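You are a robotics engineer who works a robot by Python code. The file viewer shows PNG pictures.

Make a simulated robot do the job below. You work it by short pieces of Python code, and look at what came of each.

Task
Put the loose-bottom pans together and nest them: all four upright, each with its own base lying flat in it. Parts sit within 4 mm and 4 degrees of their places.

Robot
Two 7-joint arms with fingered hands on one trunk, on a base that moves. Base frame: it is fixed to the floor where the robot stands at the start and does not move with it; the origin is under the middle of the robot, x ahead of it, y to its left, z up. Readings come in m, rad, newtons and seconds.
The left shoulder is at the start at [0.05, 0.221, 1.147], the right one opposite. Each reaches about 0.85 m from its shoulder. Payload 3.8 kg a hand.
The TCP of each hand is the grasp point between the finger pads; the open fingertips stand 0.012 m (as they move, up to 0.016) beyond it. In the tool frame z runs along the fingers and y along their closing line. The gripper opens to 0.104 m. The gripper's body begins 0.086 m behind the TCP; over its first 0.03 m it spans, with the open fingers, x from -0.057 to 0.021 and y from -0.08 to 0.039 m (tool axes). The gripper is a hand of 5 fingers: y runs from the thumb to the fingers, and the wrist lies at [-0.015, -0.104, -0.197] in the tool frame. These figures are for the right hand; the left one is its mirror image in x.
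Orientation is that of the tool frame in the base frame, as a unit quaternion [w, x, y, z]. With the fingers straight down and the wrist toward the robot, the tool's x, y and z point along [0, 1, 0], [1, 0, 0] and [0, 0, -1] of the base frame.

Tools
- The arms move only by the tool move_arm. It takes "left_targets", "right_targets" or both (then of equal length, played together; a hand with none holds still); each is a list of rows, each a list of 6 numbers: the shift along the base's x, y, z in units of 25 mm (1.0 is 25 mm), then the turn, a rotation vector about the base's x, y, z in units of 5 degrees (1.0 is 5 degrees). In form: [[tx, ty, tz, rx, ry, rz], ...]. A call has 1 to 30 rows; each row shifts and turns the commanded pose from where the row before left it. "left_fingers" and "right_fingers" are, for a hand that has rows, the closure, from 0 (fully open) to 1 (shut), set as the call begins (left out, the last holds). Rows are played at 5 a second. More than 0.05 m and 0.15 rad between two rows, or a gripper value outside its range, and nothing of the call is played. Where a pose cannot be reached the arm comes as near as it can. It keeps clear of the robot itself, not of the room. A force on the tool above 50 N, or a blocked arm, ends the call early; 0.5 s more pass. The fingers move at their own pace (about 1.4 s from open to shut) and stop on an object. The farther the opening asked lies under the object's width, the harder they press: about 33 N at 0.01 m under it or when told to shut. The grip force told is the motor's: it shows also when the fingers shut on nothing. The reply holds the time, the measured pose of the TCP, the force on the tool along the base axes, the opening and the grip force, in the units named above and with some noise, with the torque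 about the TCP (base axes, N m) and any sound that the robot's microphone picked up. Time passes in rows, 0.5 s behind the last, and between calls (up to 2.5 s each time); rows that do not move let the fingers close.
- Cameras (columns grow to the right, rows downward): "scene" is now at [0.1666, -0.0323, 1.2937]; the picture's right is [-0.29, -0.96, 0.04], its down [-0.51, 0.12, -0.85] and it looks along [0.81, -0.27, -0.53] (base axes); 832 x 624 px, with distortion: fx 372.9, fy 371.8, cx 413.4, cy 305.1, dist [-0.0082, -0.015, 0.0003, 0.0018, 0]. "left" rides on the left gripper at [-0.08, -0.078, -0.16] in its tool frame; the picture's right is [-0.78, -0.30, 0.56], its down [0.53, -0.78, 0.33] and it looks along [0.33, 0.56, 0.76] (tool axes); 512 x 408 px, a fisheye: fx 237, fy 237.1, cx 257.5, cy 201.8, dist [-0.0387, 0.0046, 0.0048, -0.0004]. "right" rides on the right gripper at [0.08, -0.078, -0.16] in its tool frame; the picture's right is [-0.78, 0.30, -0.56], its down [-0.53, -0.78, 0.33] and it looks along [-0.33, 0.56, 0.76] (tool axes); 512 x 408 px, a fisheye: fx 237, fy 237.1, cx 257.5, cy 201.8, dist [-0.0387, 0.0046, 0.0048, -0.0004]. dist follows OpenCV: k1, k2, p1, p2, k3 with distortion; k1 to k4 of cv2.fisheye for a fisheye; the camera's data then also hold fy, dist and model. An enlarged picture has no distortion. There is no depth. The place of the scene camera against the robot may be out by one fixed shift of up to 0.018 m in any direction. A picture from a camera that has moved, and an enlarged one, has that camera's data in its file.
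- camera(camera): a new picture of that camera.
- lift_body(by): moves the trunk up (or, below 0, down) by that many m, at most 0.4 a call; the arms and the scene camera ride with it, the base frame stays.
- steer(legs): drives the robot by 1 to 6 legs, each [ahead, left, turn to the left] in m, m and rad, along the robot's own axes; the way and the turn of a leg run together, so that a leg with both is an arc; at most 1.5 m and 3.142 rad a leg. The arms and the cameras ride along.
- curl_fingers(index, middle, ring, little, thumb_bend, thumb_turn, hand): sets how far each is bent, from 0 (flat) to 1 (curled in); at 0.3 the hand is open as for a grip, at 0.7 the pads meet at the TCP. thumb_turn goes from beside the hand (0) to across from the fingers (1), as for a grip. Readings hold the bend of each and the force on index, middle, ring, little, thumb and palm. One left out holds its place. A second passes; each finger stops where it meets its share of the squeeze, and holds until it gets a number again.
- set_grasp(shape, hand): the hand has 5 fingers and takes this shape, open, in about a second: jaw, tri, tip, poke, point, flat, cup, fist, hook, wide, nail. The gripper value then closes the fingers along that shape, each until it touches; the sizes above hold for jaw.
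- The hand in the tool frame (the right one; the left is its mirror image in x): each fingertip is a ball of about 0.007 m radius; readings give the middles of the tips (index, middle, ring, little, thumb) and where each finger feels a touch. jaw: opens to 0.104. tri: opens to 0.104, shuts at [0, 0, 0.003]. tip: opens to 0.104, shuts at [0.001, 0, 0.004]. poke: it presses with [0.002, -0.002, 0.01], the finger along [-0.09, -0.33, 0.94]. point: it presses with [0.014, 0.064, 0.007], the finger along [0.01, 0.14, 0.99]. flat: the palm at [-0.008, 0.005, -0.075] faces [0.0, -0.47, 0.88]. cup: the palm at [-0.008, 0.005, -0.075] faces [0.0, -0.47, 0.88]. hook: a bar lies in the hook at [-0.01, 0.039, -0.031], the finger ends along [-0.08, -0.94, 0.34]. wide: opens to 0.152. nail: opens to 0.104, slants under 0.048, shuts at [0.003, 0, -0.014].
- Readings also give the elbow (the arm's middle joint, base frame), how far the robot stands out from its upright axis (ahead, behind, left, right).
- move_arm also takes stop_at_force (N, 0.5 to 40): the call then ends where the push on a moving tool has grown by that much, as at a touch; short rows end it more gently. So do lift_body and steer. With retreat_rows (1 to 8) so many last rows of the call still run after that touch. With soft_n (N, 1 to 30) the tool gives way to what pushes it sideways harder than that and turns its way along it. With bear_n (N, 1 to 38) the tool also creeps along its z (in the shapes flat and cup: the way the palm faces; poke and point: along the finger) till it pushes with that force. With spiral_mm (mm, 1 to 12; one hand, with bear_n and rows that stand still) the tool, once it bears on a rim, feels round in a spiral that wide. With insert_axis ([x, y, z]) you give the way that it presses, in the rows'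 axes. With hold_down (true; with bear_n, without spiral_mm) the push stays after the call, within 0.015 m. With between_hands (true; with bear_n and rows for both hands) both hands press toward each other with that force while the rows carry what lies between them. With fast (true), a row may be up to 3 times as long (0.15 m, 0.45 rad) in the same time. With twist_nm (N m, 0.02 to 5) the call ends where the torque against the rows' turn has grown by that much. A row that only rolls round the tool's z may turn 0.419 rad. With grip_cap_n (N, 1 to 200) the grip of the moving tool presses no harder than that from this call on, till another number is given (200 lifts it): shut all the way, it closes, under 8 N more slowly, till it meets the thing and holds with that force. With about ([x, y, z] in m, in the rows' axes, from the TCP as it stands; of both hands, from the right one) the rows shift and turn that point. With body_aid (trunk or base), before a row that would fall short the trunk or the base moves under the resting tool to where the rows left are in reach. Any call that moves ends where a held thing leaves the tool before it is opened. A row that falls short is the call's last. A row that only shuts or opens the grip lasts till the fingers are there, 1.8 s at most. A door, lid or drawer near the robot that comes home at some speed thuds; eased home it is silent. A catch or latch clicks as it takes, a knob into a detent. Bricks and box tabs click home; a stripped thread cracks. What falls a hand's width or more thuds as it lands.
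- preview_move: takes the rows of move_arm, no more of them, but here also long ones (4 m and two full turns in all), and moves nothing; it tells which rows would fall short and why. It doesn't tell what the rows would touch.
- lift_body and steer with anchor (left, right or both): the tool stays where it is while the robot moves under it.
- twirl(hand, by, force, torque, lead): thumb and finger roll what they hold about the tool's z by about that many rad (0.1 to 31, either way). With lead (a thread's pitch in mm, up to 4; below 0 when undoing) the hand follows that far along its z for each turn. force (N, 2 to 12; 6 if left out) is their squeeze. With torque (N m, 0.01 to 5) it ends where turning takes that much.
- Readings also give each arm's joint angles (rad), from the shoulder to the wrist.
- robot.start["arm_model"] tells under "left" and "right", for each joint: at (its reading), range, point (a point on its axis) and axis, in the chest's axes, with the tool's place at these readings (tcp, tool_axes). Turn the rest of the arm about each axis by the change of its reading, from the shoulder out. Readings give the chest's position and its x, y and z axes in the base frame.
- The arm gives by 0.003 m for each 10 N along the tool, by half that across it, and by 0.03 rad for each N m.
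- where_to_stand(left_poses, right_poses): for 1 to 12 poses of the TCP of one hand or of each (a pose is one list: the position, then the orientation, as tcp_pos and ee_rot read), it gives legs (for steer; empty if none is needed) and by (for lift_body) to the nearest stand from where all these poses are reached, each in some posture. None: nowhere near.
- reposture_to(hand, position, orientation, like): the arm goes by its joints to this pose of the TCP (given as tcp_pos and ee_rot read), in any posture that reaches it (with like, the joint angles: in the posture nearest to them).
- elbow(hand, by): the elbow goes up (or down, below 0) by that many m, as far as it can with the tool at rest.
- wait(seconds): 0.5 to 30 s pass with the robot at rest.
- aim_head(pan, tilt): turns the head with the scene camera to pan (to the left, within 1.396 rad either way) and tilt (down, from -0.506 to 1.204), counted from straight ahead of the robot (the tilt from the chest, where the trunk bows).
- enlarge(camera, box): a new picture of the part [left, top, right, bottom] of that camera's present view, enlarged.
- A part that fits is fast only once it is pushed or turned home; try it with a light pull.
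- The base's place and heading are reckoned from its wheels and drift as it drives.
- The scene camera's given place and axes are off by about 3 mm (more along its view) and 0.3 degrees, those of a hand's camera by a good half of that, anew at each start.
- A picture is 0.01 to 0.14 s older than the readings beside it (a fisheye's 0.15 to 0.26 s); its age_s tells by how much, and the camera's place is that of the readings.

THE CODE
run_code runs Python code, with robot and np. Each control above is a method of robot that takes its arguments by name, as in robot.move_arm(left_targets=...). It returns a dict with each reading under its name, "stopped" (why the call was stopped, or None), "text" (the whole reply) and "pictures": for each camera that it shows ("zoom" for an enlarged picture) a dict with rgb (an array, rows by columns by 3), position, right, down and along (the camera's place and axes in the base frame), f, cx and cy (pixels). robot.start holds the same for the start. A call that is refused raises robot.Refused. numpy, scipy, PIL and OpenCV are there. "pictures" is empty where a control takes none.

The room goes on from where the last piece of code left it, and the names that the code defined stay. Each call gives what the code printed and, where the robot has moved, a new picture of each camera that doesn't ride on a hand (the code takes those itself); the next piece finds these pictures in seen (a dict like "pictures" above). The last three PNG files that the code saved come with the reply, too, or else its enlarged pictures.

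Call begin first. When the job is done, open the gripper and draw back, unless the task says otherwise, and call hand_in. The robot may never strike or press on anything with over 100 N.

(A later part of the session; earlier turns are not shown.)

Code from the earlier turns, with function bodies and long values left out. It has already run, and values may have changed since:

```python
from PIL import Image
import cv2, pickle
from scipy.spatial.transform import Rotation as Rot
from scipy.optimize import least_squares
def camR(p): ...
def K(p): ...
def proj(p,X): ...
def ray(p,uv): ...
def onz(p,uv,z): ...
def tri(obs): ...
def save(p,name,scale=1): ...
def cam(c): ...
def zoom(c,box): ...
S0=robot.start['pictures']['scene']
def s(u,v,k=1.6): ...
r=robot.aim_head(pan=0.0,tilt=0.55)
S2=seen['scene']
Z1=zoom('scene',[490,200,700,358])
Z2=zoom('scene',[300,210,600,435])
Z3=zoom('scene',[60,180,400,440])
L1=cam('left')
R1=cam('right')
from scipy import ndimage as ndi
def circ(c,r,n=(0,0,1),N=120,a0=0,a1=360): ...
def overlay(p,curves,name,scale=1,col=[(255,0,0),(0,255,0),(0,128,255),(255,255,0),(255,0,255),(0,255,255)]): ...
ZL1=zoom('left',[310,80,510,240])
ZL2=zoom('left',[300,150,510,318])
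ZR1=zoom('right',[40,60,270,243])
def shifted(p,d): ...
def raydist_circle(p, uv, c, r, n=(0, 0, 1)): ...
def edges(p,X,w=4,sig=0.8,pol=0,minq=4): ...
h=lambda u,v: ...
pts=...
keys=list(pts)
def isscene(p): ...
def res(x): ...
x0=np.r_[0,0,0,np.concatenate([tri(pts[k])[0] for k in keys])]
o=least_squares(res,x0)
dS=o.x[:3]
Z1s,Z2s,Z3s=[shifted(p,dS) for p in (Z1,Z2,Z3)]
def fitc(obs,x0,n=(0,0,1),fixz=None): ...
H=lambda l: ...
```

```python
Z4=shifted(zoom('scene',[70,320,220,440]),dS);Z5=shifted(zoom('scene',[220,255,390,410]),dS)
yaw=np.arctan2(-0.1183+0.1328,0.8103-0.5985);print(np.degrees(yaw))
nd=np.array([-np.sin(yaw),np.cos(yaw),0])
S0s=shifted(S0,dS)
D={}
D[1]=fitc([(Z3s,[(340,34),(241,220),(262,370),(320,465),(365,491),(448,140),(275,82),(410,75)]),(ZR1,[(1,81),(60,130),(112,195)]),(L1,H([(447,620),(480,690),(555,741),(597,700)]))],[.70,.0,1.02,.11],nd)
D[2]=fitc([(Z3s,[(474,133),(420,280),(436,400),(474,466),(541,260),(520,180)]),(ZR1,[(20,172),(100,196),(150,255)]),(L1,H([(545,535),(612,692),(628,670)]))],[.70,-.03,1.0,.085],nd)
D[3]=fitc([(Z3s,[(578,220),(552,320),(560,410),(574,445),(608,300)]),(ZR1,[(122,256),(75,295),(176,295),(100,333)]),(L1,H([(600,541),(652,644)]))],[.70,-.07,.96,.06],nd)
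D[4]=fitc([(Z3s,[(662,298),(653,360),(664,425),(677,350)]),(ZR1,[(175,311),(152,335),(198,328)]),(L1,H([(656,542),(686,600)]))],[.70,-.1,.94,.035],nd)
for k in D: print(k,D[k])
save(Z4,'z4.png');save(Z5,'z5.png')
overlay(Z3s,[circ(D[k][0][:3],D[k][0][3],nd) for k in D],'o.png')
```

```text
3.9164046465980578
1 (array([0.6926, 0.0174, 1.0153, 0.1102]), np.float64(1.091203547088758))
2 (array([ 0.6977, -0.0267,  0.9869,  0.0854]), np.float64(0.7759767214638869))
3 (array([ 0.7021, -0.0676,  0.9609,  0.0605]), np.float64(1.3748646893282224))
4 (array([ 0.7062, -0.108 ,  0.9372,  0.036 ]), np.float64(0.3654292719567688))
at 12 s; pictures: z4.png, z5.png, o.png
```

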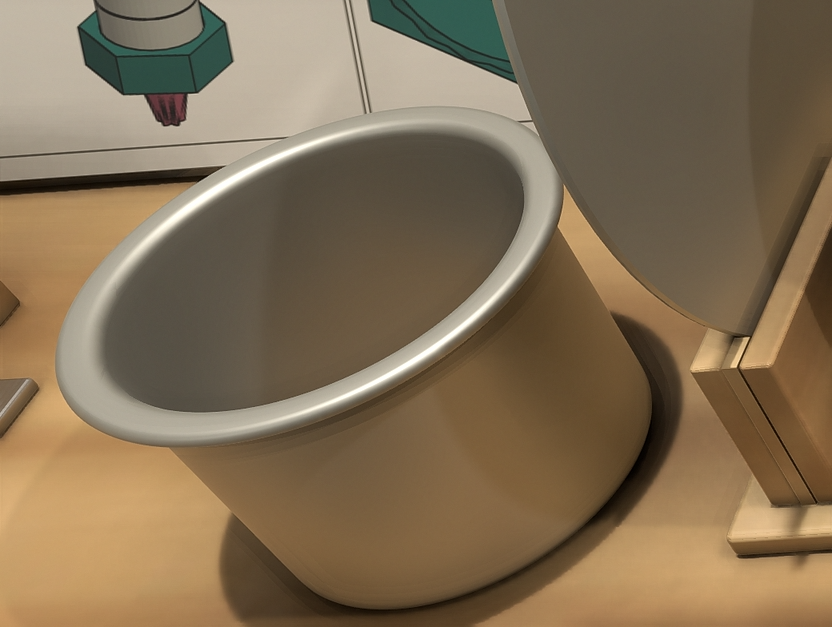

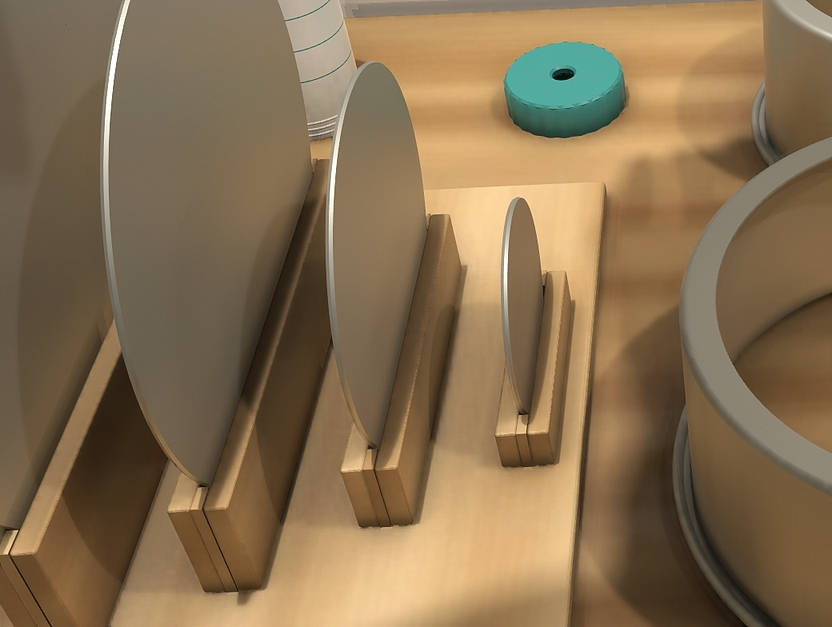

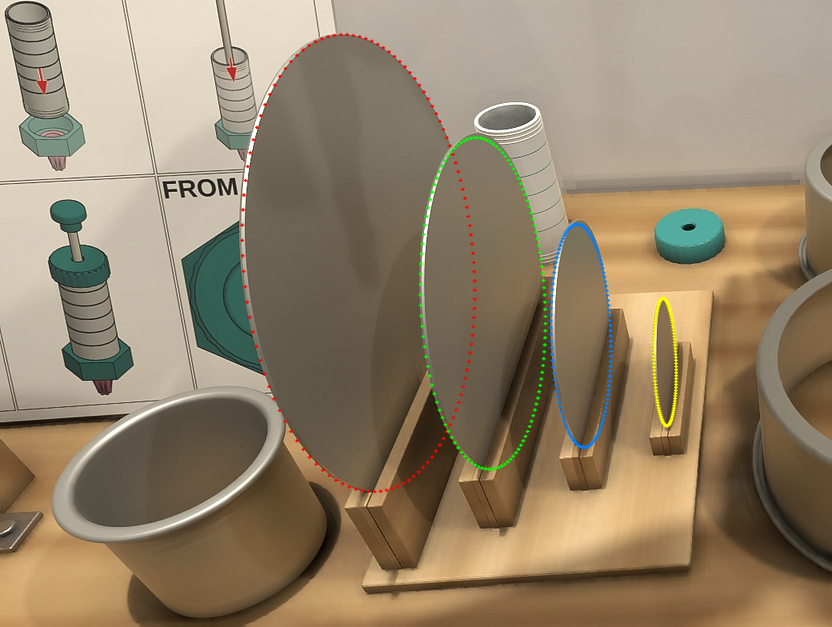

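```python
AM=robot.start['arm_model']
def q2R(q): return Rot.from_quat([q[1],q[2],q[3],q[0]]).as_matrix()
def R2q(R):
    q=Rot.from_matrix(R).as_quat(); return [float(q[3]),float(q[0]),float(q[1]),float(q[2])]
def rv(v): return Rot.from_rotvec(np.array(v,float)).as_matrix()
def Rx(d): return rv([np.radians(d),0,0])
def Ry(d): return rv([0,np.radians(d),0])
def Rz(d): return rv([0,0,np.radians(d)])
def orth(M):
    u,_,v=np.linalg.svd(M);return u@v
ST={'r':r}
def upd(r): ST['r']=r; return r
def pose(hand): r=ST['r']; return np.array(r[hand+'_tcp_pos']),q2R(r[hand+'_ee_rot'])
def chest(): r=ST['r']; return np.array(r['chest position']),orth(np.array(r['chest axes']).T)
def rod(a,t):
    Kx=np.array([[0,-a[2],a[1]],[a[2],0,-a[0]],[-a[1],a[0],0]]);return np.eye(3)+np.sin(t)*Kx+(1-np.cos(t))*Kx@Kx
MM={hd:dict(at=np.array(AM[hd]['at']),pt=np.array(AM[hd]['point']),ax=np.array([np.array(a)/np.linalg.norm(a) for a in AM[hd]['axis']]),tcp=np.array(AM[hd]['tcp']),R=orth(np.array(AM[hd]['tool_axes']).T),rng=np.array(AM[hd]['range'])) for hd in AM}
def fk(hand,q,ch=None,full=False):
    m=MM[hand]; t,R=ch if ch is not None else chest(); P=[];A=[]
    for i in range(7):
        P.append(R@m['pt'][i]+t);A.append(R@m['ax'][i])
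        Ri=rod(m['ax'][i],q[i]-m['at'][i]); t=t+R@(m['pt'][i]-Ri@m['pt'][i]); R=R@Ri
    p=R@m['tcp']+t; Rt=R@m['R']
    return (p,Rt,np.array(P),np.array(A)) if full else (p,Rt)
def ik(hand,p,R,q0,ch=None,it=60,mar=0.05):
    m=MM[hand];q=np.array(q0,float);lo=m['rng'][:,0]+mar;hi=m['rng'][:,1]-mar; ch=ch if ch is not None else chest()
    for _ in range(it):
        pp,RR,P,A=fk(hand,q,ch,True)
        e=np.r_[p-pp,0.3*Rot.from_matrix(R@RR.T).as_rotvec()]
        if np.linalg.norm(e)<2e-4: break
        J=np.vstack([np.cross(A,pp-P).T,0.3*A.T])
        for k in range(3):
            dq=J.T@np.linalg.solve(J@J.T+1e-4*np.eye(6),e)
            bad=((q<=lo+1e-6)&(dq<0))|((q>=hi-1e-6)&(dq>0))
            if not bad.any(): break
            J[:,bad]=0
        dq*=min(1,0.3/(np.abs(dq).max()+1e-9)); q=np.clip(q+dq,lo,hi)
    return q,np.linalg.norm(e)
def iks(hand,p,R,ch=None,n=24,seed=0):
    g=np.random.default_rng(seed);m=MM[hand];out=[]
    for _ in range(n):
        q,e=ik(hand,np.array(p),R,g.uniform(m['rng'][:,0]*.8,m['rng'][:,1]*.8),ch)
        if e<1e-3: out.append((np.minimum(q-m['rng'][:,0],m['rng'][:,1]-q).min(),q,fk(hand,q,ch,True)[2][3]))
    return sorted(out,key=lambda x:-x[0])
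for hd in ('left','right'):
    p,R,P,A=fk(hd,r[hd+'_joint angles'],full=True);print(p,pose(hd)[0],P[[1,3,5]],R.T@A[6],R.T@(P[5]-p),R.T@(P[6]-p))
def show(r,hands=('left','right')):
    print('t',r['t'],'stopped:',r['stopped'])
    for hd in hands:
        print(hd,'p',np.array(r[hd+'_tcp_pos']),'F',r[hd+'_ft_force'],'T',r[hd+'_wrist_torque'],'w',r[hd+'_width'],'g',r[hd+'_grip_force'],'ff',r[hd+'_finger forces'],'q',r[hd+'_joint angles'])
    known=('t','left_','right_','trunk travel','robot x','stands out','chest','head pan')
    for l in r['text'].split('\n'):
        if not(l.startswith(known[1:]) or l.startswith('t:')): print('  >>',l)
def mkrows(p0,R0,p1,R1,n=None,step=0.02,astep=6):
    d=np.array(p1)-p0; w=Rot.from_matrix(R1@R0.T).as_rotvec()
    if n is None: n=max(1,int(np.ceil(max(np.linalg.norm(d)/step,np.degrees(np.linalg.norm(w))/astep))))
    return [list(map(float,np.r_[d/n/0.025,np.degrees(w)/n/5]))]*n
Rdown=np.array([[0,1,0],[1,0,0],[0,0,-1.]]).T
```

```text
[ 0.718  -0.1413  1.2421] [ 0.7195 -0.1413  1.2422] [[ 0.2179  0.0016  1.1467]
 [ 0.4916  0.0819  1.2158]
 [ 0.6134 -0.1269  1.4393]] [-0.0001 -0.6018 -0.7986] [ 0.015  -0.1045 -0.1972] [ 0.015  -0.0714 -0.1533]
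[ 0.5696 -0.5343  1.2284] [ 0.5703 -0.5337  1.2288] [[ 0.2198 -0.4406  1.1467]
 [ 0.3444 -0.706   1.162 ]
 [ 0.4648 -0.5492  1.4255]] [-0.      0.6018  0.7987] [-0.015  -0.1044 -0.1973] [-0.015  -0.0713 -0.1534]
at 12 s; pictures: none, as the robot has not moved
```

```python
def go(hand,p=None,R=None,fing=None,step=0.025,astep=7,extra=0,verbose=True,n=None,**kw):
    p0,R0=pose(hand); p=p0 if p is None else np.array(p,float); R=R0 if R is None else R
    rows=mkrows(p0,R0,p,R,n,step,astep)+[[0]*6]*extra
    while rows:
        a={hand+'_targets':rows[:30]};rows=rows[30:]
        if fing is not None: a[hand+'_fingers']=fing
        r=upd(robot.move_arm(**a,**kw))
        if r['stopped']: break
    if verbose:
        show(r,(hand,)); p1,R1=pose(hand); print('   err mm',((p1-p)*1000).round(1),'deg',np.degrees(Rot.from_matrix(R1@R.T).as_rotvec()).round(1))
    return r
def prev(hand,p,R):
    p0,R0=pose(hand); print(robot.preview_move(**{hand+'_targets':mkrows(p0,R0,p,R,n=12)})['text'])
prev('left',[0.62,0.10,1.27],Rdown)
prev('right',[0.62,-0.32,1.22],Rz(90)@Rdown)
print(Rz(90)@Rdown)
for s_ in iks('right',[0.62,-0.32,1.22],Rz(90)@Rdown)[:6]: print(s_)
```

```text
every row is in reach
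left fingertips at the last pose, as now bent (base frame): [[0.677, 0.094, 1.267], [0.678, 0.111, 1.266], [0.679, 0.128, 1.27], [0.676, 0.143, 1.289], [0.56, 0.1, 1.268]]
right hand would fall short: row 7, 8, 9, 10, 11, 12 (row 7: joint 6, 7 at its end (1 is at the shoulder); short by 0.009 m and 0.07 rad; another posture of the arm reaches the last pose; with body_aid the robot looks for a place from which the rows are in reach)
right fingertips at the last pose, as now bent (base frame): [[0.614, -0.262, 1.217], [0.631, -0.261, 1.216], [0.648, -0.261, 1.22], [0.663, -0.263, 1.239], [0.62, -0.379, 1.218]]
[[-1.  0.  0.]
 [ 0.  1.  0.]
 [ 0.  0. -1.]]
(np.float64(0.3773172835119445), array([ 2.0209,  0.7286, -1.1909,  1.4933,  2.1872, -1.6298, -0.5564]), array([ 0.4422, -0.6137,  1.229 ]))
(np.float64(0.25296314593429314), array([ 1.8402,  0.6489, -0.9181,  1.4931,  2.0237, -1.7542, -0.4824]), array([ 0.463 , -0.5974,  1.1961]))
(np.float64(0.1391634811605973), array([ 1.7191,  0.5552, -0.7152,  1.4932,  1.8878, -1.868 , -0.4349]), array([ 0.4786, -0.577 ,  1.1709]))
(np.float64(0.1278181500200435), array([-0.5124,  2.4378,  1.0858,  1.4933, -0.4301,  1.3666,  2.2704]), array([ 0.3771, -0.609 ,  1.3285]))
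(np.float64(0.1166798081434246), array([-0.4857,  2.449 ,  1.046 ,  1.4934, -0.4011,  1.3581,  2.251 ]), array([ 0.3739, -0.6067,  1.3333]))
(np.float64(0.10399626340069457), array([-0.4701,  2.4562,  1.0217,  1.4936,  2.7583, -1.353 , -0.9031]), array([ 0.372 , -0.6053,  1.3361]))
at 12 s; pictures: scene
```

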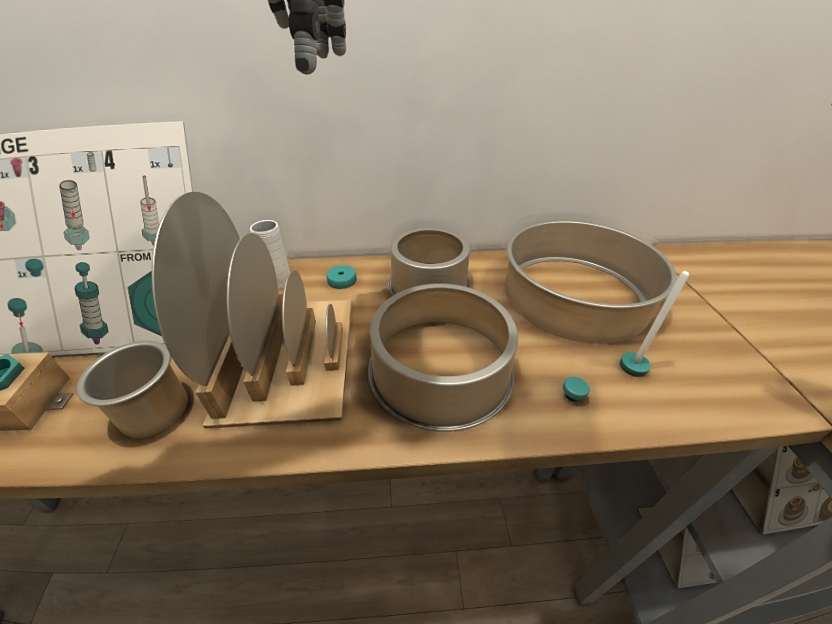

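```python
r=upd(robot.lift_body(by=0.18));show(r);print(r['chest position'],r['chest axes'],r['trunk travel left (down, up)'],r['stands out'])
go('left',[0.62,0.12,1.30],Rdown)
sol=[s_ for s_ in iks('right',[0.60,-0.40,1.30],Rz(90)@Rdown,n=40) if s_[1][0]>0 and s_[1][5]<0]
for s_ in sol[:5]: print(s_)
```

```text
t 14.6 stopped: None
left p [ 0.7188 -0.1411  1.4206] F [0.1, 0.2, -0.1] T [0.0, -0.01, 0.01] w 0.1036 g 0.1 ff [0.1, 0.0, 0.0, 0.1, 0.0, 0.1] q [1.623, 0.176, -0.667, 1.276, 0.696, -1.984, 0.62]
right p [ 0.5709 -0.5344  1.407 ] F [-0.4, 0.8, -0.5] T [-0.03, -0.01, 0.01] w 0.1037 g 0.1 ff [0.0, 0.0, 0.0, 0.1, 0.1, 0.0] q [1.515, 1.148, -0.602, 1.915, -1.737, 1.941, -2.543]
[0.142, -0.2187, 1.336] [[1.0, 0.0044, -0.0082], [-0.0044, 1.0, 0.0001], [0.0082, -0.0001, 1.0]] [-0.405, 0.051] [0.626, 0.36, 0.33, 0.557]
t 17.9 stopped: None
left p [0.6199 0.1189 1.302 ] F [-0.1, 0.4, -0.3] T [-0.04, 0.0, -0.02] w 0.1039 g 0.1 ff [0.1, 0.1, 0.1, 0.1, 0.0, 0.1] q [1.211, 1.3, -0.656, 1.963, 1.328, -1.581, 0.545]
  >> left joints allow a turn about the tool's z of: [1.92, -2.269]
   err mm [-0.1 -1.1  2. ] deg [ 0.  -0.2  0.2]
(np.float64(0.4358654398319799), array([ 2.1864,  1.0005, -1.8954,  1.6446,  2.4265, -1.359 , -0.9578]), array([ 0.3377, -0.6696,  1.4317]))
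(np.float64(0.40528300330410993), array([ 1.5542,  0.9688, -1.0718,  1.6447,  2.0798, -1.6018, -0.7607]), array([ 0.3706, -0.6648,  1.3455]))
(np.float64(0.19592278396157026), array([ 1.2554,  0.8009, -0.6288,  1.6444,  1.8547, -1.8112, -0.6725]), array([ 0.3956, -0.6362,  1.2901]))
(np.float64(0.14315097637606944), array([ 1.2081,  0.7503, -0.5453,  1.6446,  1.8014, -1.864 , -0.6581]), array([ 0.4014, -0.6265,  1.2784]))
(np.float64(0.09526166768443867), array([ 2.5821,  0.8317, -2.4561,  1.6448,  2.7671, -1.2223, -1.1913]), array([ 0.3159, -0.6422,  1.5012]))
at 18 s; pictures: scene
```

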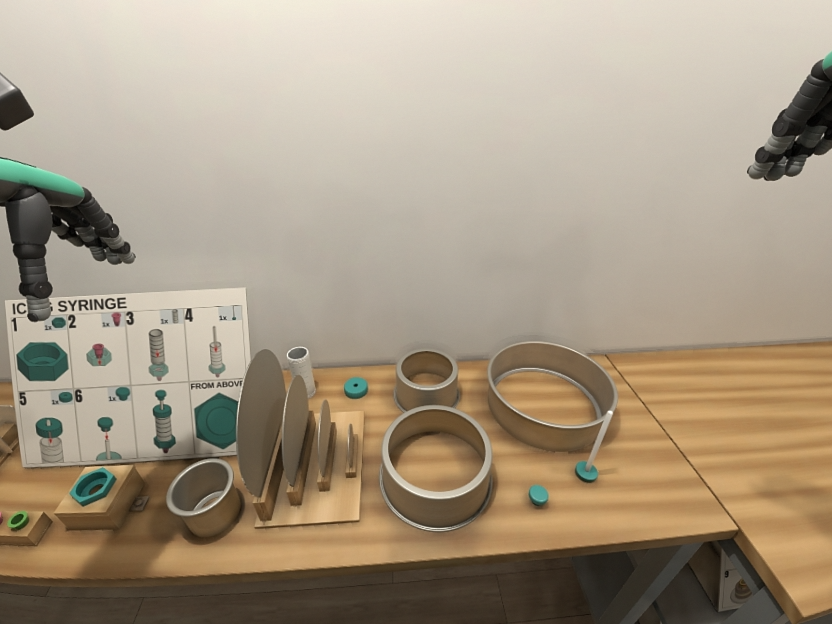

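```python
Rside=Rz(90)@Rdown
r=upd(robot.reposture_to(hand='right',position=[0.60,-0.36,1.34],orientation=R2q(Rside),like=[1.55,0.97,-1.07,1.64,2.08,-1.6,-0.76]));show(r,('right',))
go('right',[0.58,-0.25,1.36],Rside,fing=1.0,extra=3)
r=upd(robot.aim_head(pan=0,tilt=0.15))
print(r['right_fingertips'],r['right_bend'])
S=cam('scene');print(S['position'])
uv=proj(shifted(S,dS),pose('right')[0]+[0,0,0.05])[0];print(uv)
def tgrid(p,hand,name,x=0.0):
    P,R=pose(hand); cur=[]
    for y in np.arange(-0.08,0.061,0.02): cur.append(np.array([P+R@[x,y,z] for z in np.arange(-0.14,0.021,0.02)]))
    return overlay(p,cur,name,col=[(255,0,0)]*4+[(255,255,0)]+[(255,0,0)]*3)
Zj=shifted(zoom('scene',[uv[0]-190,uv[1]-150,uv[0]+190,uv[1]+135]),dS); tgrid(Zj,'right','jaw.png')
```

```text
t 23.9 stopped: None
right p [ 0.5991 -0.3603  1.3408] F [-0.2, 0.0, 0.1] T [0.0, 0.04, 0.0] w 0.1038 g 0.1 ff [0.0, 0.0, 0.0, 0.1, 0.0, 0.1] q [1.625, 0.836, -1.044, 1.593, 2.059, -1.635, -0.646]
t 26.0 stopped: None
right p [ 0.5812 -0.2487  1.3595] F [-0.1, -0.7, 0.7] T [0.01, 0.0, 0.04] w 0.0507 g 0.0 ff [0.1, 0.0, 0.0, 0.1, 0.1, 0.0] q [1.688, 0.592, -1.063, 1.593, 1.984, -1.553, -0.421]
  >> right joints allow a turn about the tool's z of: [3.491, -1.047]
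   err mm [ 1.2  1.3 -0.5] deg [-0.  -0.1 -0.1]
[[0.0057, 0.0034, 0.0041], [-0.0112, 0.0044, 0.0043], [-0.0268, 0.0043, -0.0002], [-0.0431, 0.0049, -0.012], [-0.0003, -0.0097, 0.003]] [0.7, 0.71, 0.71, 0.71, 0.69, 1.0]
[ 0.2835 -0.2184  1.5274]
[453.9236 392.0423]
at 28 s; pictures: scene, jaw.png
```

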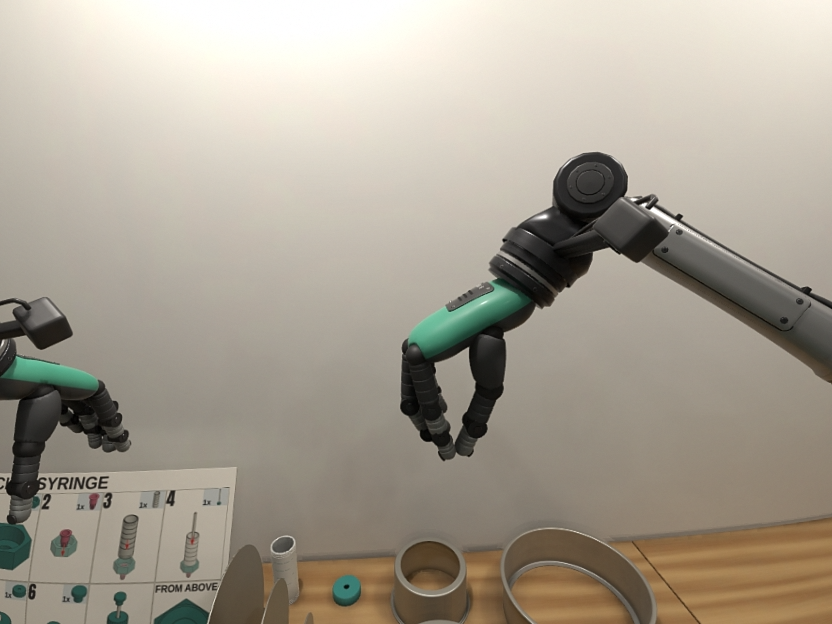

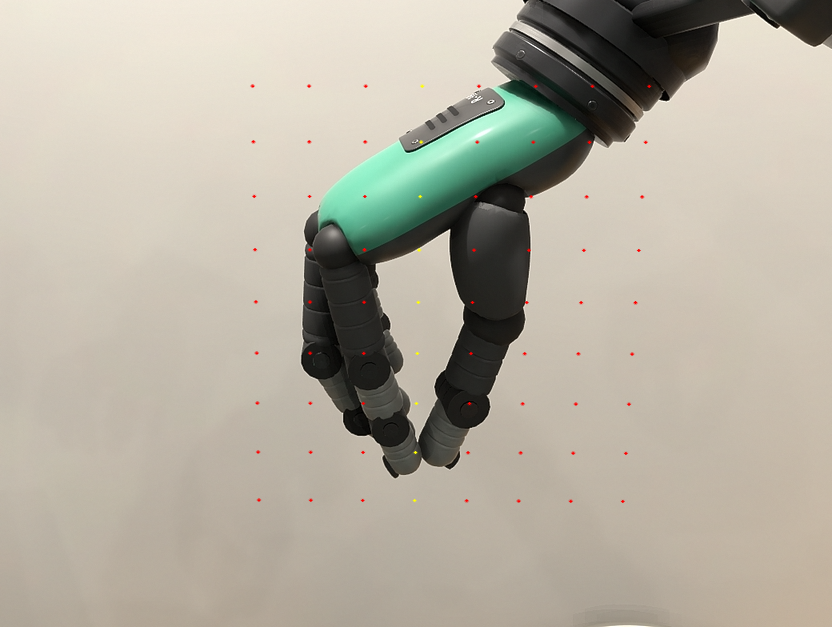

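```python
ims=[]
def snap(lbl):
    Z=shifted(zoom('scene',[uv[0]-190,uv[1]-150,uv[0]+190,uv[1]+135]),dS); im=tgrid(Z,'right',None)[100:560,130:700].copy()
    cv2.putText(im,lbl,(10,30),0,1,(0,0,0),2); ims.append(im); r=ST['r']; print(lbl,r['right_width'],r['right_fingertips'],r['right_bend'])
def fing(hand,c,n=1,**kw): return upd(robot.move_arm(**{hand+'_targets':[[0]*6]*n,hand+'_fingers':c},**kw))
for sh,cs in [('wide',[0,0.2]),('tip',[0.95]),('nail',[0.95]),('poke',[None]),('jaw',[0.3])]:
    upd(robot.set_grasp(shape=sh,hand='right'))
    for c in cs:
        if c is not None: fing('right',c,8)
        snap(f'{sh} {c}')
Image.fromarray(np.vstack([np.hstack(ims[:3]),np.hstack(ims[3:6])])).save('shapes.png')
```

```text
wide 0 0.1513 [[0.0067, 0.0826, -0.0153], [-0.0112, 0.0826, -0.0131], [-0.0285, 0.0829, -0.0173], [-0.0463, 0.0782, -0.0375], [0.0, -0.0833, -0.0154]] [0.14, 0.16, 0.13, 0.0, 0.0, 1.0]
wide 0.2 0.1223 [[0.0066, 0.0673, -0.0018], [-0.0111, 0.0674, -0.0011], [-0.0276, 0.0692, -0.0052], [-0.0434, 0.0656, -0.0253], [0.0002, -0.0677, -0.0028]] [0.26, 0.25, 0.24, 0.18, 0.0, 0.98]
tip 0.95 0.0074 [[0.0002, 0.0105, 0.0033], [-0.0086, -0.0037, -0.0467], [-0.0243, -0.0075, -0.0541], [-0.0375, -0.0085, -0.0623], [-0.0005, -0.0108, 0.0027]] [0.68, 0.93, 0.95, 0.96, 0.67, 1.0]
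nail 0.95 0.0047 [[0.0042, 0.0103, -0.0139], [-0.0086, -0.0037, -0.0467], [-0.0243, -0.0075, -0.0541], [-0.0356, -0.0074, -0.062], [0.0025, -0.0101, -0.0153]] [0.75, 0.93, 0.95, 0.96, 0.5, 1.0]
poke None 0.0 [[0.0024, 0.004, 0.0041], [-0.0095, -0.0029, -0.042], [-0.0249, -0.0072, -0.0523], [-0.0377, -0.0082, -0.0548], [0.012, 0.0004, -0.0371]] [0.68, 0.9, 0.93, 0.92, 1.0, 0.92]
jaw 0.3 0.0737 [[0.0066, 0.0439, 0.0038], [-0.0108, 0.0433, 0.0036], [-0.0265, 0.0444, -0.0005], [-0.042, 0.0422, -0.0121], [0.0003, -0.0434, 0.0025]] [0.42, 0.42, 0.42, 0.44, 0.41, 0.99]
at 48 s; pictures: scene, shapes.png
```

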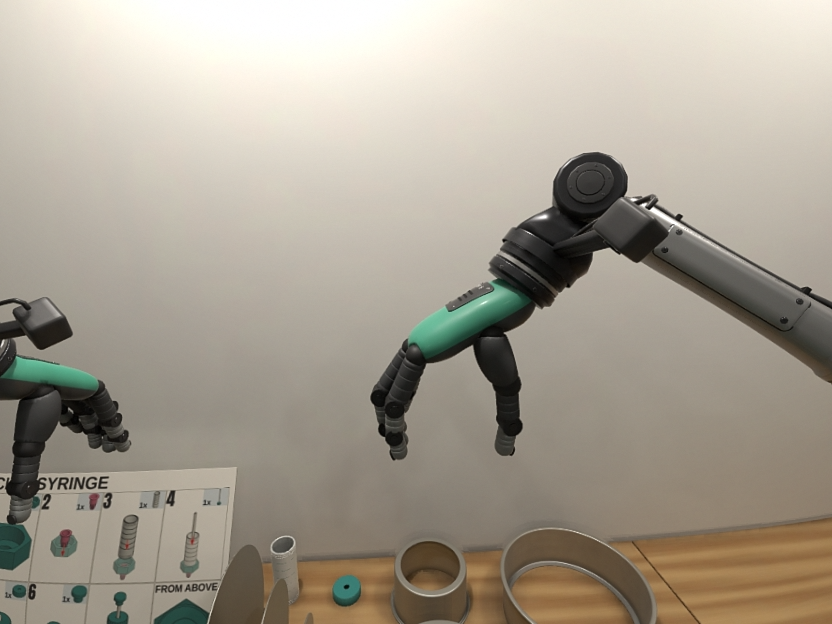

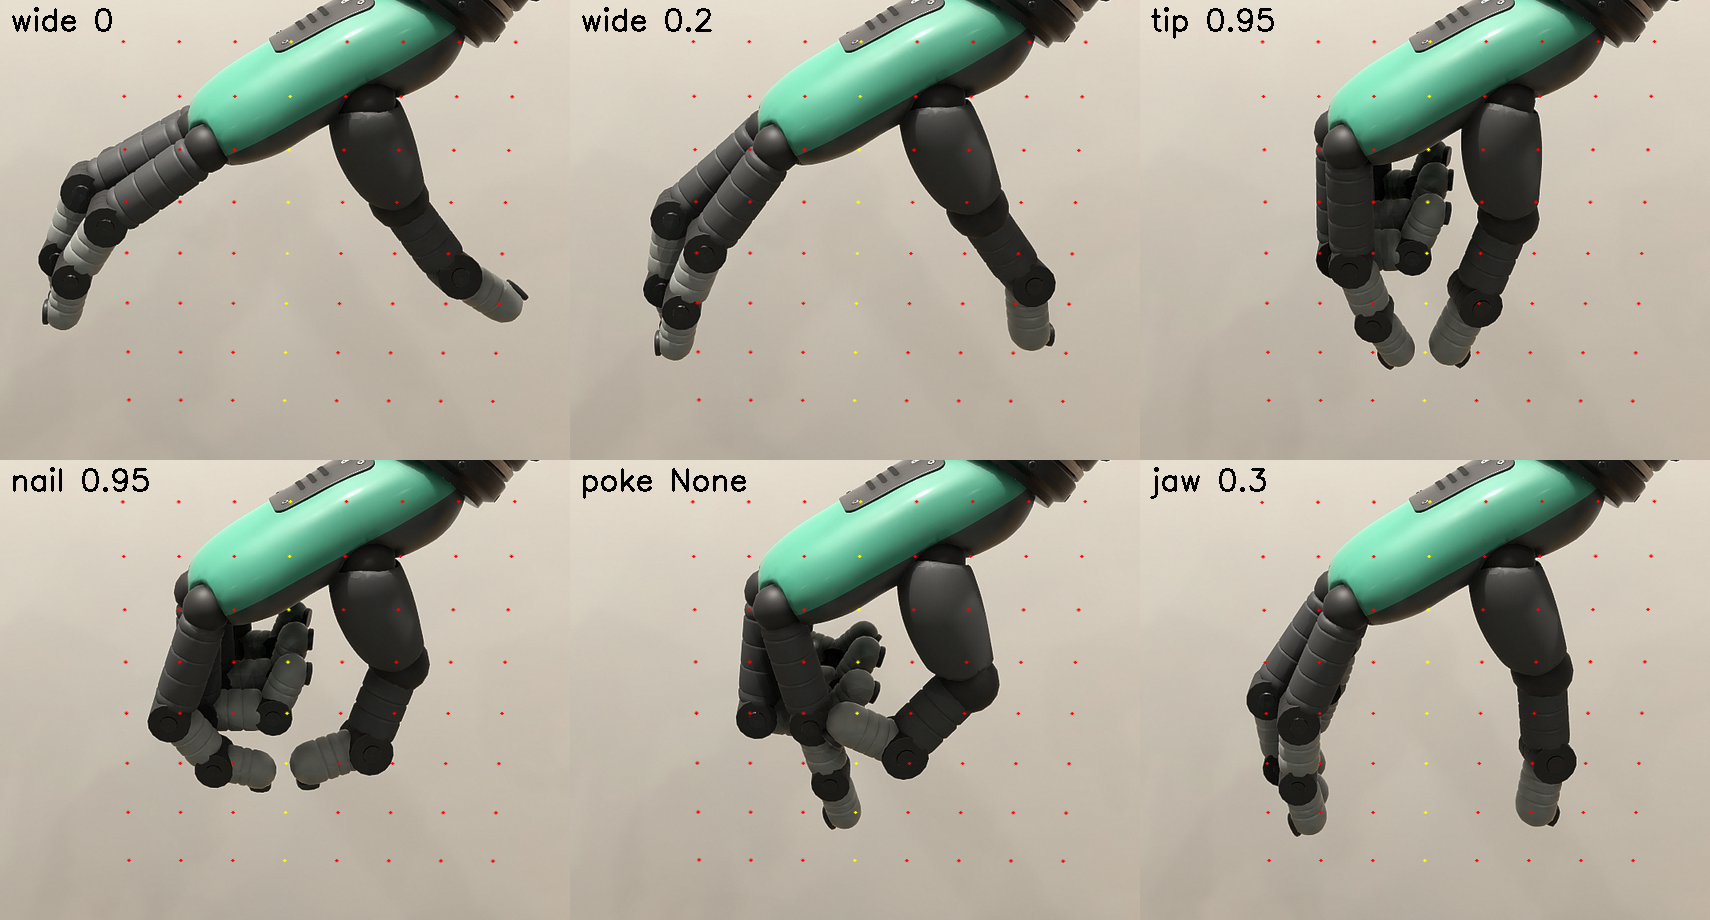

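```python
CAL=[]
def grab(c):
    p=cam(c); p=dict(p); p['name']=c; return p
fing('right',0.0,6)
upd(robot.aim_head(pan=-0.1,tilt=0.85))
views=[([0.70,-0.36,1.16],Rz(45)@Rdown),([0.76,-0.40,1.14],Rz(80)@Rdown),([0.66,-0.33,1.12],Rz(70)@Rx(0)@Rdown@Rx(-20)),([0.76,-0.33,1.16],Rz(10)@Rdown)]
for p,R in views:
    go('right',p,R,verbose=True); upd(robot.wait(seconds=0.5)); CAL.append(grab('right'))
Image.fromarray(np.vstack([np.hstack([c['rgb'] for c in CAL[:2]]),np.hstack([c['rgb'] for c in CAL[2:4]])])).save('cal.png')
```

```text
t 58.7 stopped: None
right p [ 0.6989 -0.3593  1.1599] F [0.3, 1.3, 0.4] T [-0.02, 0.0, 0.02] w 0.0982 g 0.1 ff [0.1, 0.0, 0.0, 0.0, 0.1, 0.1] q [1.375, 0.902, -1.262, 1.698, 1.484, -1.082, -0.017]
  >> right joints allow a turn about the tool's z of: [3.316, -1.745]
   err mm [-1.1  0.7 -0.1] deg [0.6 0.2 0.2]
t 60.6 stopped: None
right p [ 0.761  -0.3998  1.1403] F [0.9, 0.0, 0.2] T [0.01, -0.01, -0.04] w 0.0982 g 0.1 ff [0.0, 0.0, 0.0, 0.0, 0.1, 0.0] q [1.375, 0.595, -1.159, 0.965, 1.834, -1.396, -1.096]
  >> right joints allow a turn about the tool's z of: [3.316, -0.349]
   err mm [1.  0.2 0.3] deg [ 0.3 -0.5  0.1]
t 62.6 stopped: None
right p [ 0.6592 -0.3296  1.1189] F [0.1, 0.0, 0.1] T [0.0, 0.0, -0.01] w 0.0982 g 0.1 ff [0.1, 0.0, 0.0, 0.1, 0.0, 0.0] q [1.068, 1.016, -1.122, 1.758, 1.948, -0.81, -0.787]
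  >> right joints allow a turn about the tool's z of: [3.316, -2.443]
   err mm [-0.8  0.4 -1.1] deg [-0.3 -0.1 -0.3]
t 65.9 stopped: None
right p [ 0.7608 -0.3302  1.1593] F [-0.4, 0.8, -0.6] T [0.02, 0.02, 0.0] w 0.0982 g 0.1 ff [0.0, 0.1, 0.0, 0.0, 0.1, 0.1] q [1.44, 0.658, -1.333, 1.55, 1.033, -1.227, 0.749]
  >> right joints allow a turn about the tool's z of: [1.92, -1.571]
   err mm [ 0.8 -0.2 -0.7] deg [ 0.3  0.  -0.2]
at 66 s; pictures: scene, cal.png
```

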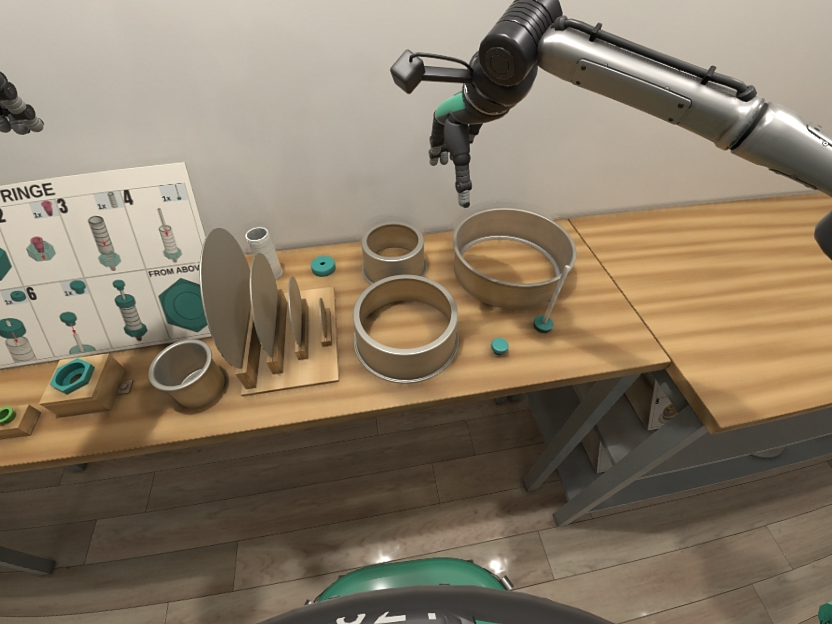

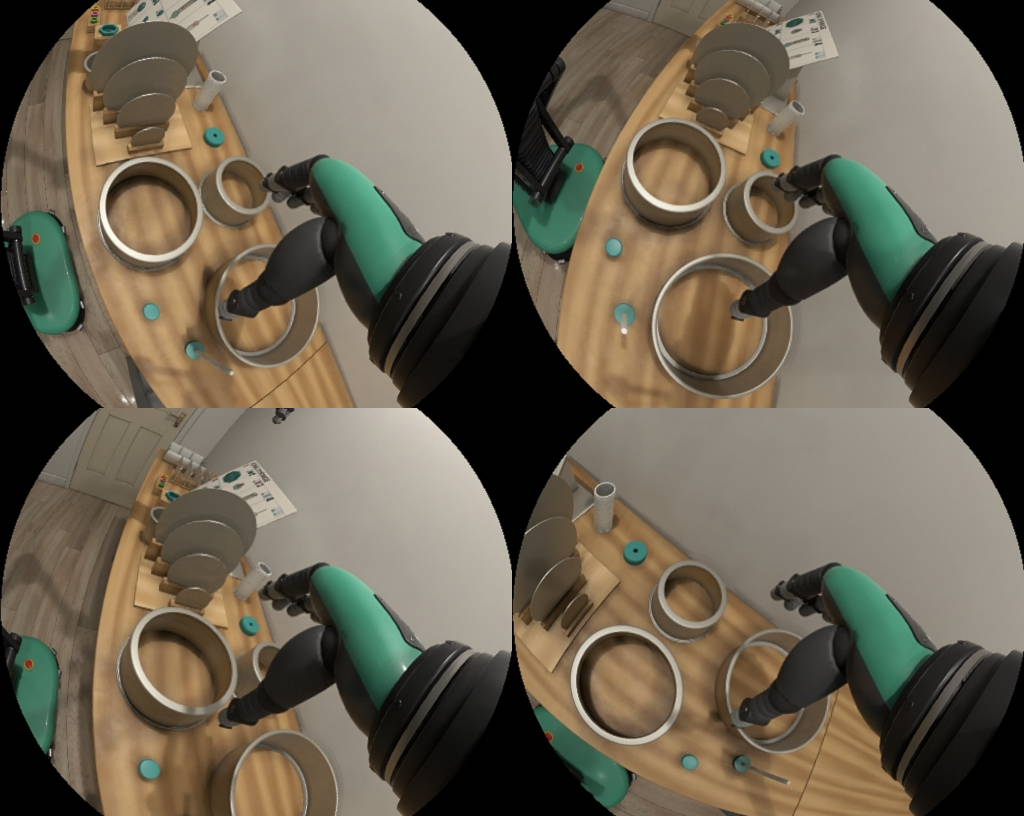

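```python
go('right',[0.55,-0.58,1.22],Rz(30)@Rdown,verbose=False); CAL.append(grab('right'))
for pan,tilt in [(-0.1,0.85),(0.2,0.7)]:
    upd(robot.aim_head(pan=pan,tilt=tilt)); S=cam('scene'); u=proj(S,[0.77,-0.25,0.95])[0]
    p=dict(zoom('scene',[u[0]-130,u[1]-98,u[0]+130,u[1]+98]));p['name']='scene';CAL.append(p)
for p in (Z1,Z2):
    p=dict(p);p['name']='scene';CAL.append(p)
go('left',[0.62,0.05,1.27],Rz(-20)@Rdown,verbose=False)
n0=len(CAL)
for p,R in [([0.68,-0.14,1.22],Rz(-30)@Rdown),([0.74,-0.20,1.17],Rz(-70)@Rdown),([0.64,-0.22,1.17],Rz(-60)@Rdown@Rx(-20)),([0.76,-0.17,1.2],Rz(-5)@Rdown)]:
    go('left',p,R); upd(robot.wait(seconds=0.5)); CAL.append(grab('left'))
go('left',[0.56,0.08,1.27],Rz(-20)@Rdown,verbose=False)
Image.fromarray(np.vstack([np.hstack([c['rgb'] for c in CAL[n0:n0+2]]),np.hstack([c['rgb'] for c in CAL[n0+2:n0+4]])])).save('cal.png')
```

```text
t 75.4 stopped: None
left p [ 0.6809 -0.1398  1.2211] F [-0.3, -0.3, -0.4] T [0.03, 0.02, 0.01] w 0.1039 g 0.1 ff [0.1, 0.0, 0.0, 0.0, 0.0, 0.0] q [1.271, 0.656, -0.951, 1.794, 1.122, -1.457, 0.442]
  >> left joints allow a turn about the tool's z of: [1.92, -2.618]
   err mm [0.9 0.2 1.1] deg [-0.   0.5 -0.2]
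t 77.6 stopped: None
left p [ 0.7391 -0.1998  1.1688] F [-0.1, -0.1, -0.2] T [-0.03, -0.04, 0.0] w 0.1039 g 0.1 ff [0.1, 0.0, 0.0, 0.1, 0.1, 0.1] q [1.283, 0.344, -0.956, 1.196, 1.422, -1.349, -0.527]
  >> left joints allow a turn about the tool's z of: [0.698, -2.618]
   err mm [-0.9  0.2 -1.2] deg [-0.1 -0.2  0. ]
t 79.7 stopped: None
left p [ 0.6389 -0.2204  1.1703] F [-0.7, 0.6, -0.3] T [0.01, -0.03, 0.01] w 0.1039 g 0.1 ff [0.0, 0.0, 0.0, 0.0, 0.1, 0.0] q [0.918, 0.702, -0.855, 1.957, 1.236, -0.963, -0.065]
  >> left joints allow a turn about the tool's z of: [2.967, -2.793]
   err mm [-1.1 -0.4  0.3] deg [ 0.2 -0.2 -0.1]
t 82.5 stopped: None
left p [ 0.761  -0.1708  1.2017] F [-0.1, 0.6, 1.3] T [0.02, 0.0, -0.01] w 0.1039 g 0.0 ff [0.0, 0.1, 0.0, 0.0, 0.0, 0.0] q [1.299, 0.356, -0.988, 1.449, 0.754, -1.538, 0.759]
  >> left joints allow a turn about the tool's z of: [1.571, -1.396]
   err mm [ 1.  -0.8  1.7] deg [-0.3  0.   0.4]
at 86 s; pictures: scene, cal.png
```

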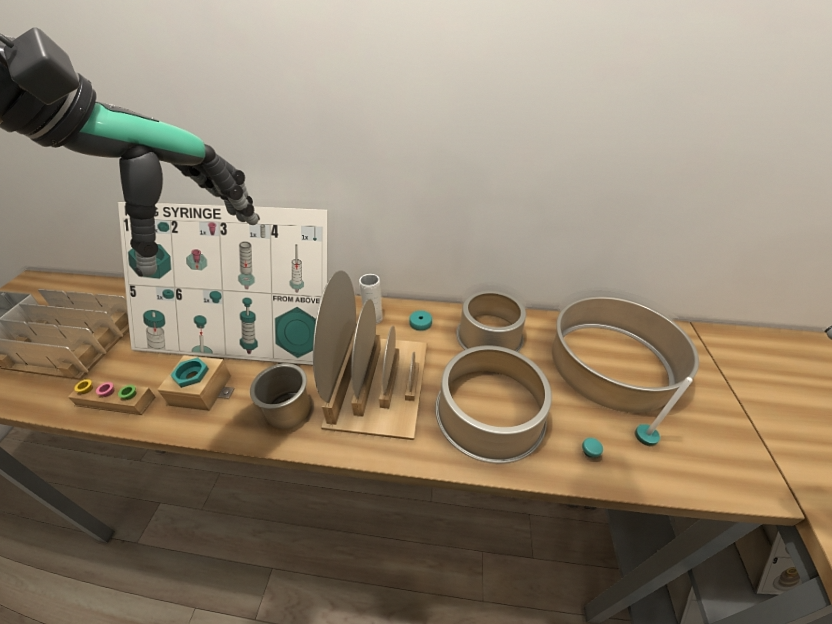

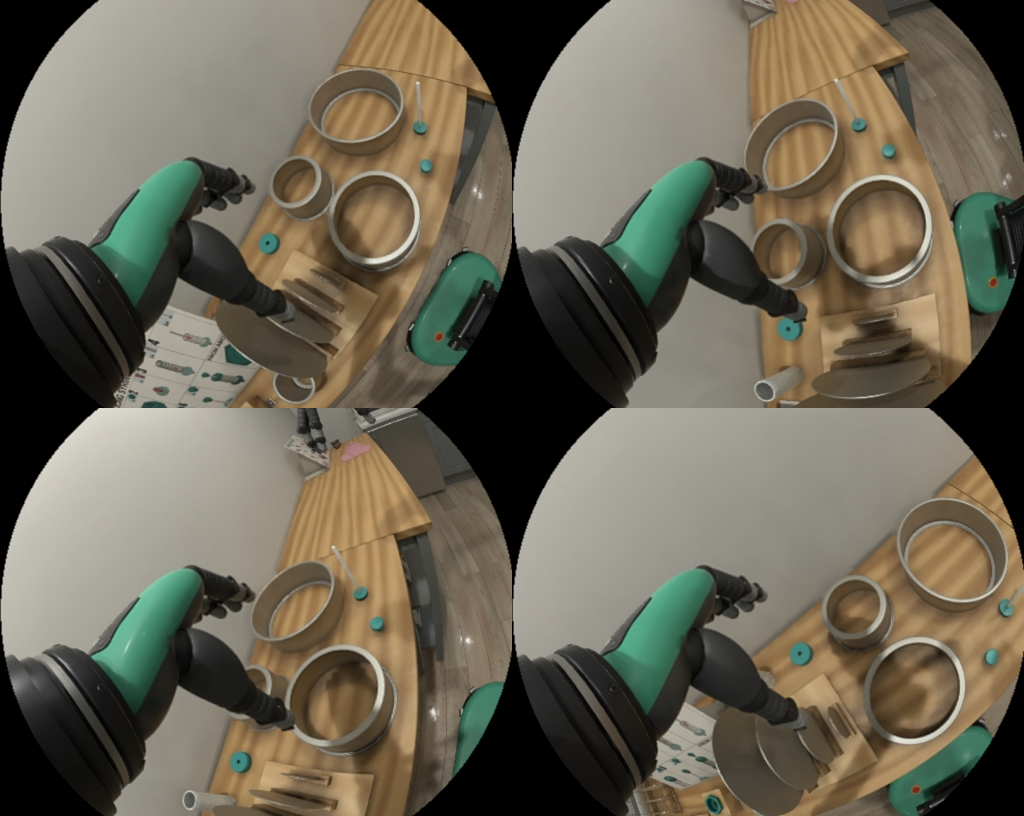

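```python
for p,nm in ((L1,'left'),(R1,'right')):
    p=dict(p);p['name']=nm;CAL.append(p)
CE={'left':np.zeros(6),'right':np.zeros(6),'scene':np.zeros(6)}; SH=dS.copy()
def corr(p,ce=None,sh=None):
    nm=p['name']; e=(CE if ce is None else ce)[nm]; q=dict(p); R=camR(p)
    q['position']=p['position']+R@e[:3]+((SH if sh is None else sh) if nm=='scene' else 0)
    R=R@rv(e[3:]); q['right'],q['down'],q['along']=R.T; return q
def teal(p,X,rad):
    u=proj(p,X)[0]; rr=rad/np.linalg.norm(X-p['position'])*p['f']*1.6+4
    H_,W_=p['rgb'].shape[:2]
    if not(rr<u[0]<W_-rr and rr<u[1]<H_-rr): return None
    im=p['rgb'].astype(float); m=(im[...,1]>im[...,0]*1.0+3)&(im[...,2]>im[...,0]*.9)
    m=ndi.binary_fill_holes(m); lab,n=ndi.label(m); l=lab[int(u[1]),int(u[0])]
    if l==0: return None
    yy,xx=np.nonzero(lab==l)
    if np.hypot(xx-u[0],yy-u[1]).max()>rr*1.2: return None
    return np.array([xx.mean(),yy.mean()])
C2=np.array([0.6768,-0.2532,0.971,0.0765]);C3=np.array([0.8632,-0.2443,0.973,0.0516]);Xc=np.array([0.878,-0.0922,0.902]);Xk=np.array([0.6316,-0.413,0.909])
def planeres(p,uv,C):
    X=onz(p,uv,C[2]); d=X[:,:2]-C[:2]; return (np.hypot(*d.T)-C[3])
def collect(w):
    O=[]
    for p in CAL:
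        q=corr(p); k=3 if p['name']=='scene' else 1; o={}
        for nm,C in (('2',C2),('3',C3)):
            X=circ(C[:3],C[3],N=72)
            e1=edges(q,X,w=w*k,pol=1,minq=6)
            o[nm]=e1
        o['c']=teal(q,Xc,0.021);o['k']=teal(q,Xk,0.015);O.append(o)
    return O
O=collect(3)
q=corr(CAL[0]);im=overlay(q,[circ(C2[:3],C2[3])],None,2)
for u in O[0]['2']: cv2.circle(im,tuple(int(a) for a in (u+.5)*2),1,(0,255,0),-1)
Image.fromarray(im).save('o.png')
```

```text
at 86 s; pictures: o.png
```

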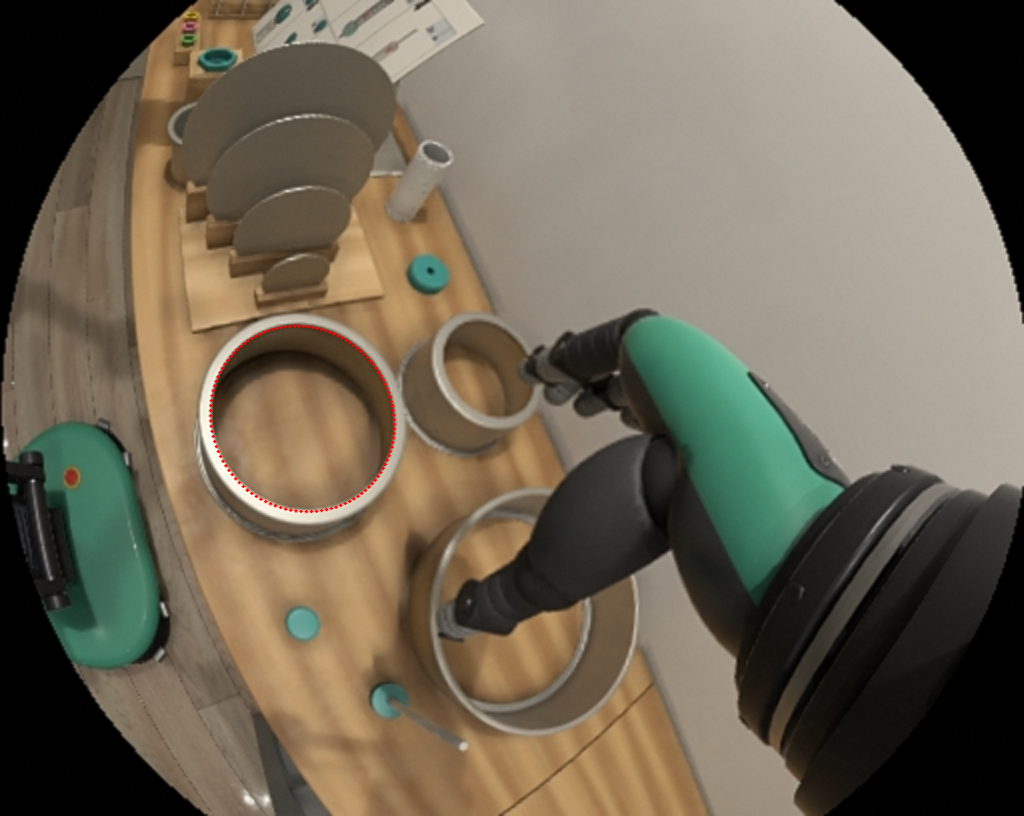

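```python
def collect(w):
    O=[]
    for p in CAL:
        q=corr(p); k=3 if p['name']=='scene' else 1; o={}
        for nm,C in (('2',C2),('3',C3)):
            o[nm]=edges(q,circ(C[:3],C[3],N=72),w=w*k,pol=-1,minq=8)
        o['c']=teal(q,Xc,0.021);o['k']=teal(q,Xk,0.015);O.append(o)
    return O
def unpack(x): return {'left':x[0:6],'right':x[6:12],'scene':x[12:18]},x[18:21],x[21:25],x[25:29],x[29:32],x[32:35]
def bres(x,O):
    ce,sh,c2,c3,xc,xk=unpack(x);out=[]
    for p,o in zip(CAL,O):
        q=corr(p,ce,sh)
        for nm,C in (('2',c2),('3',c3)):
            if len(o[nm])>20: out+=list(planeres(q,o[nm],C)/0.0007)
        for nm,X in (('c',xc),('k',xk)):
            if o[nm] is not None:
                v=X-q['position'];out+=list(np.cross(ray(q,o[nm])[0],v)/0.0004)
    pri=np.r_[np.tile(np.r_[[0.002]*3,[0.003]*3],2),[0.003]*3,[0.005]*3,[0.01]*3]
    return np.r_[out,x[:21]/pri*1.5]
for w in (3,2):
    O=collect(w)
    x0=np.r_[CE['left'],CE['right'],CE['scene'],SH,C2,C3,Xc,Xk]
    o=least_squares(bres,x0,args=(O,),loss='soft_l1',x_scale=0.003)
    CE,SH,C2,C3,Xc,Xk=unpack(o.x)
    print(CE,SH,C2,C3,Xc,Xk,np.median(np.abs(o.fun)),sep='\n')
for p,o_ in zip(CAL,O):
    q=corr(p);print(p['name'],[ (len(o_[n]),round(float(np.median(np.abs(planeres(q,o_[n],C))))*1000,2)) for n,C in (('2',C2),('3',C3)) if len(o_[n])],[None if o_[n] is None else (proj(q,X)[0]-o_[n]).round(1) for n,X in (('c',Xc),('k',Xk))])
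```

```text
{'left': array([ 0.0011,  0.0021,  0.0028, -0.0038,  0.0051, -0.0058]), 'right': array([-0.0028,  0.0052,  0.0009, -0.0004,  0.0042,  0.0029]), 'scene': array([-0.0029,  0.0011,  0.0035, -0.0015, -0.0003,  0.0029])}
[ 0.0087 -0.0046 -0.0047]
[ 0.6764 -0.2545  0.9647  0.0775]
[ 0.866  -0.2443  0.9643  0.0524]
[ 0.8767 -0.0922  0.8974]
[ 0.6292 -0.4155  0.9061]
0.6301716485870956
{'left': array([ 0.001 ,  0.0018,  0.003 , -0.0051,  0.0053, -0.006 ]), 'right': array([-0.0025,  0.005 ,  0.0009, -0.0003,  0.0033,  0.0016]), 'scene': array([-0.0047,  0.0028,  0.0053, -0.001 , -0.0007,  0.002 ])}
[ 0.0084 -0.0066 -0.0027]
[ 0.6764 -0.2545  0.9647  0.0775]
[ 0.8657 -0.2442  0.9645  0.0523]
[ 0.8764 -0.092   0.8975]
[ 0.6293 -0.4155  0.906 ]
0.6128480052305334
right [(72, 0.72), (65, 1.05)] [array([-0.8,  0.3]), array([-0.6,  0.2])]
right [(72, 0.61), (63, 0.55)] [array([-0.6,  0.2]), array([-0.5, -0. ])]
right [(71, 0.63), (26, 0.57)] [array([0.2, 0.3]), array([0.1, 0. ])]
right [(72, 0.36), (72, 0.71)] [array([ 0.2, -0. ]), array([0.7, 0.1])]
right [(45, 3.1), (63, 4.53)] [array([2. , 0.7]), array([ 2.2, -1. ])]
scene [(72, 0.19), (72, 0.14)] [array([-0.3, -1.2]), array([ 0.4, -0.5])]
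scene [(72, 0.19), (72, 0.18)] [array([-0.1, -1.3]), None]
scene [(14, 0.26)] [None, None]
scene [(72, 0.11), (72, 0.21)] [array([-0.7, -1.7]), array([ 1. , -1.3])]
left [(72, 0.58), (72, 0.69)] [array([ 0.5, -0. ]), array([0.3, 0.1])]
left [(72, 0.33), (48, 0.38)] [array([-0. , -0.1]), array([0.3, 0.4])]
left [(65, 0.43), (36, 0.6)] [array([-0.4,  0.4]), array([0.1, 0.1])]
left [(72, 0.41), (72, 0.45)] [array([-0.2,  0.3]), array([-0.3,  0.1])]
left [(72, 0.5), (72, 0.53)] [array([-0.,  0.]), array([-0.5, -0. ])]
right [(69, 0.5), (72, 0.84)] [array([-0.4,  0.3]), array([-0.5,  0.1])]
at 86 s; pictures: none, as the robot has not moved
```

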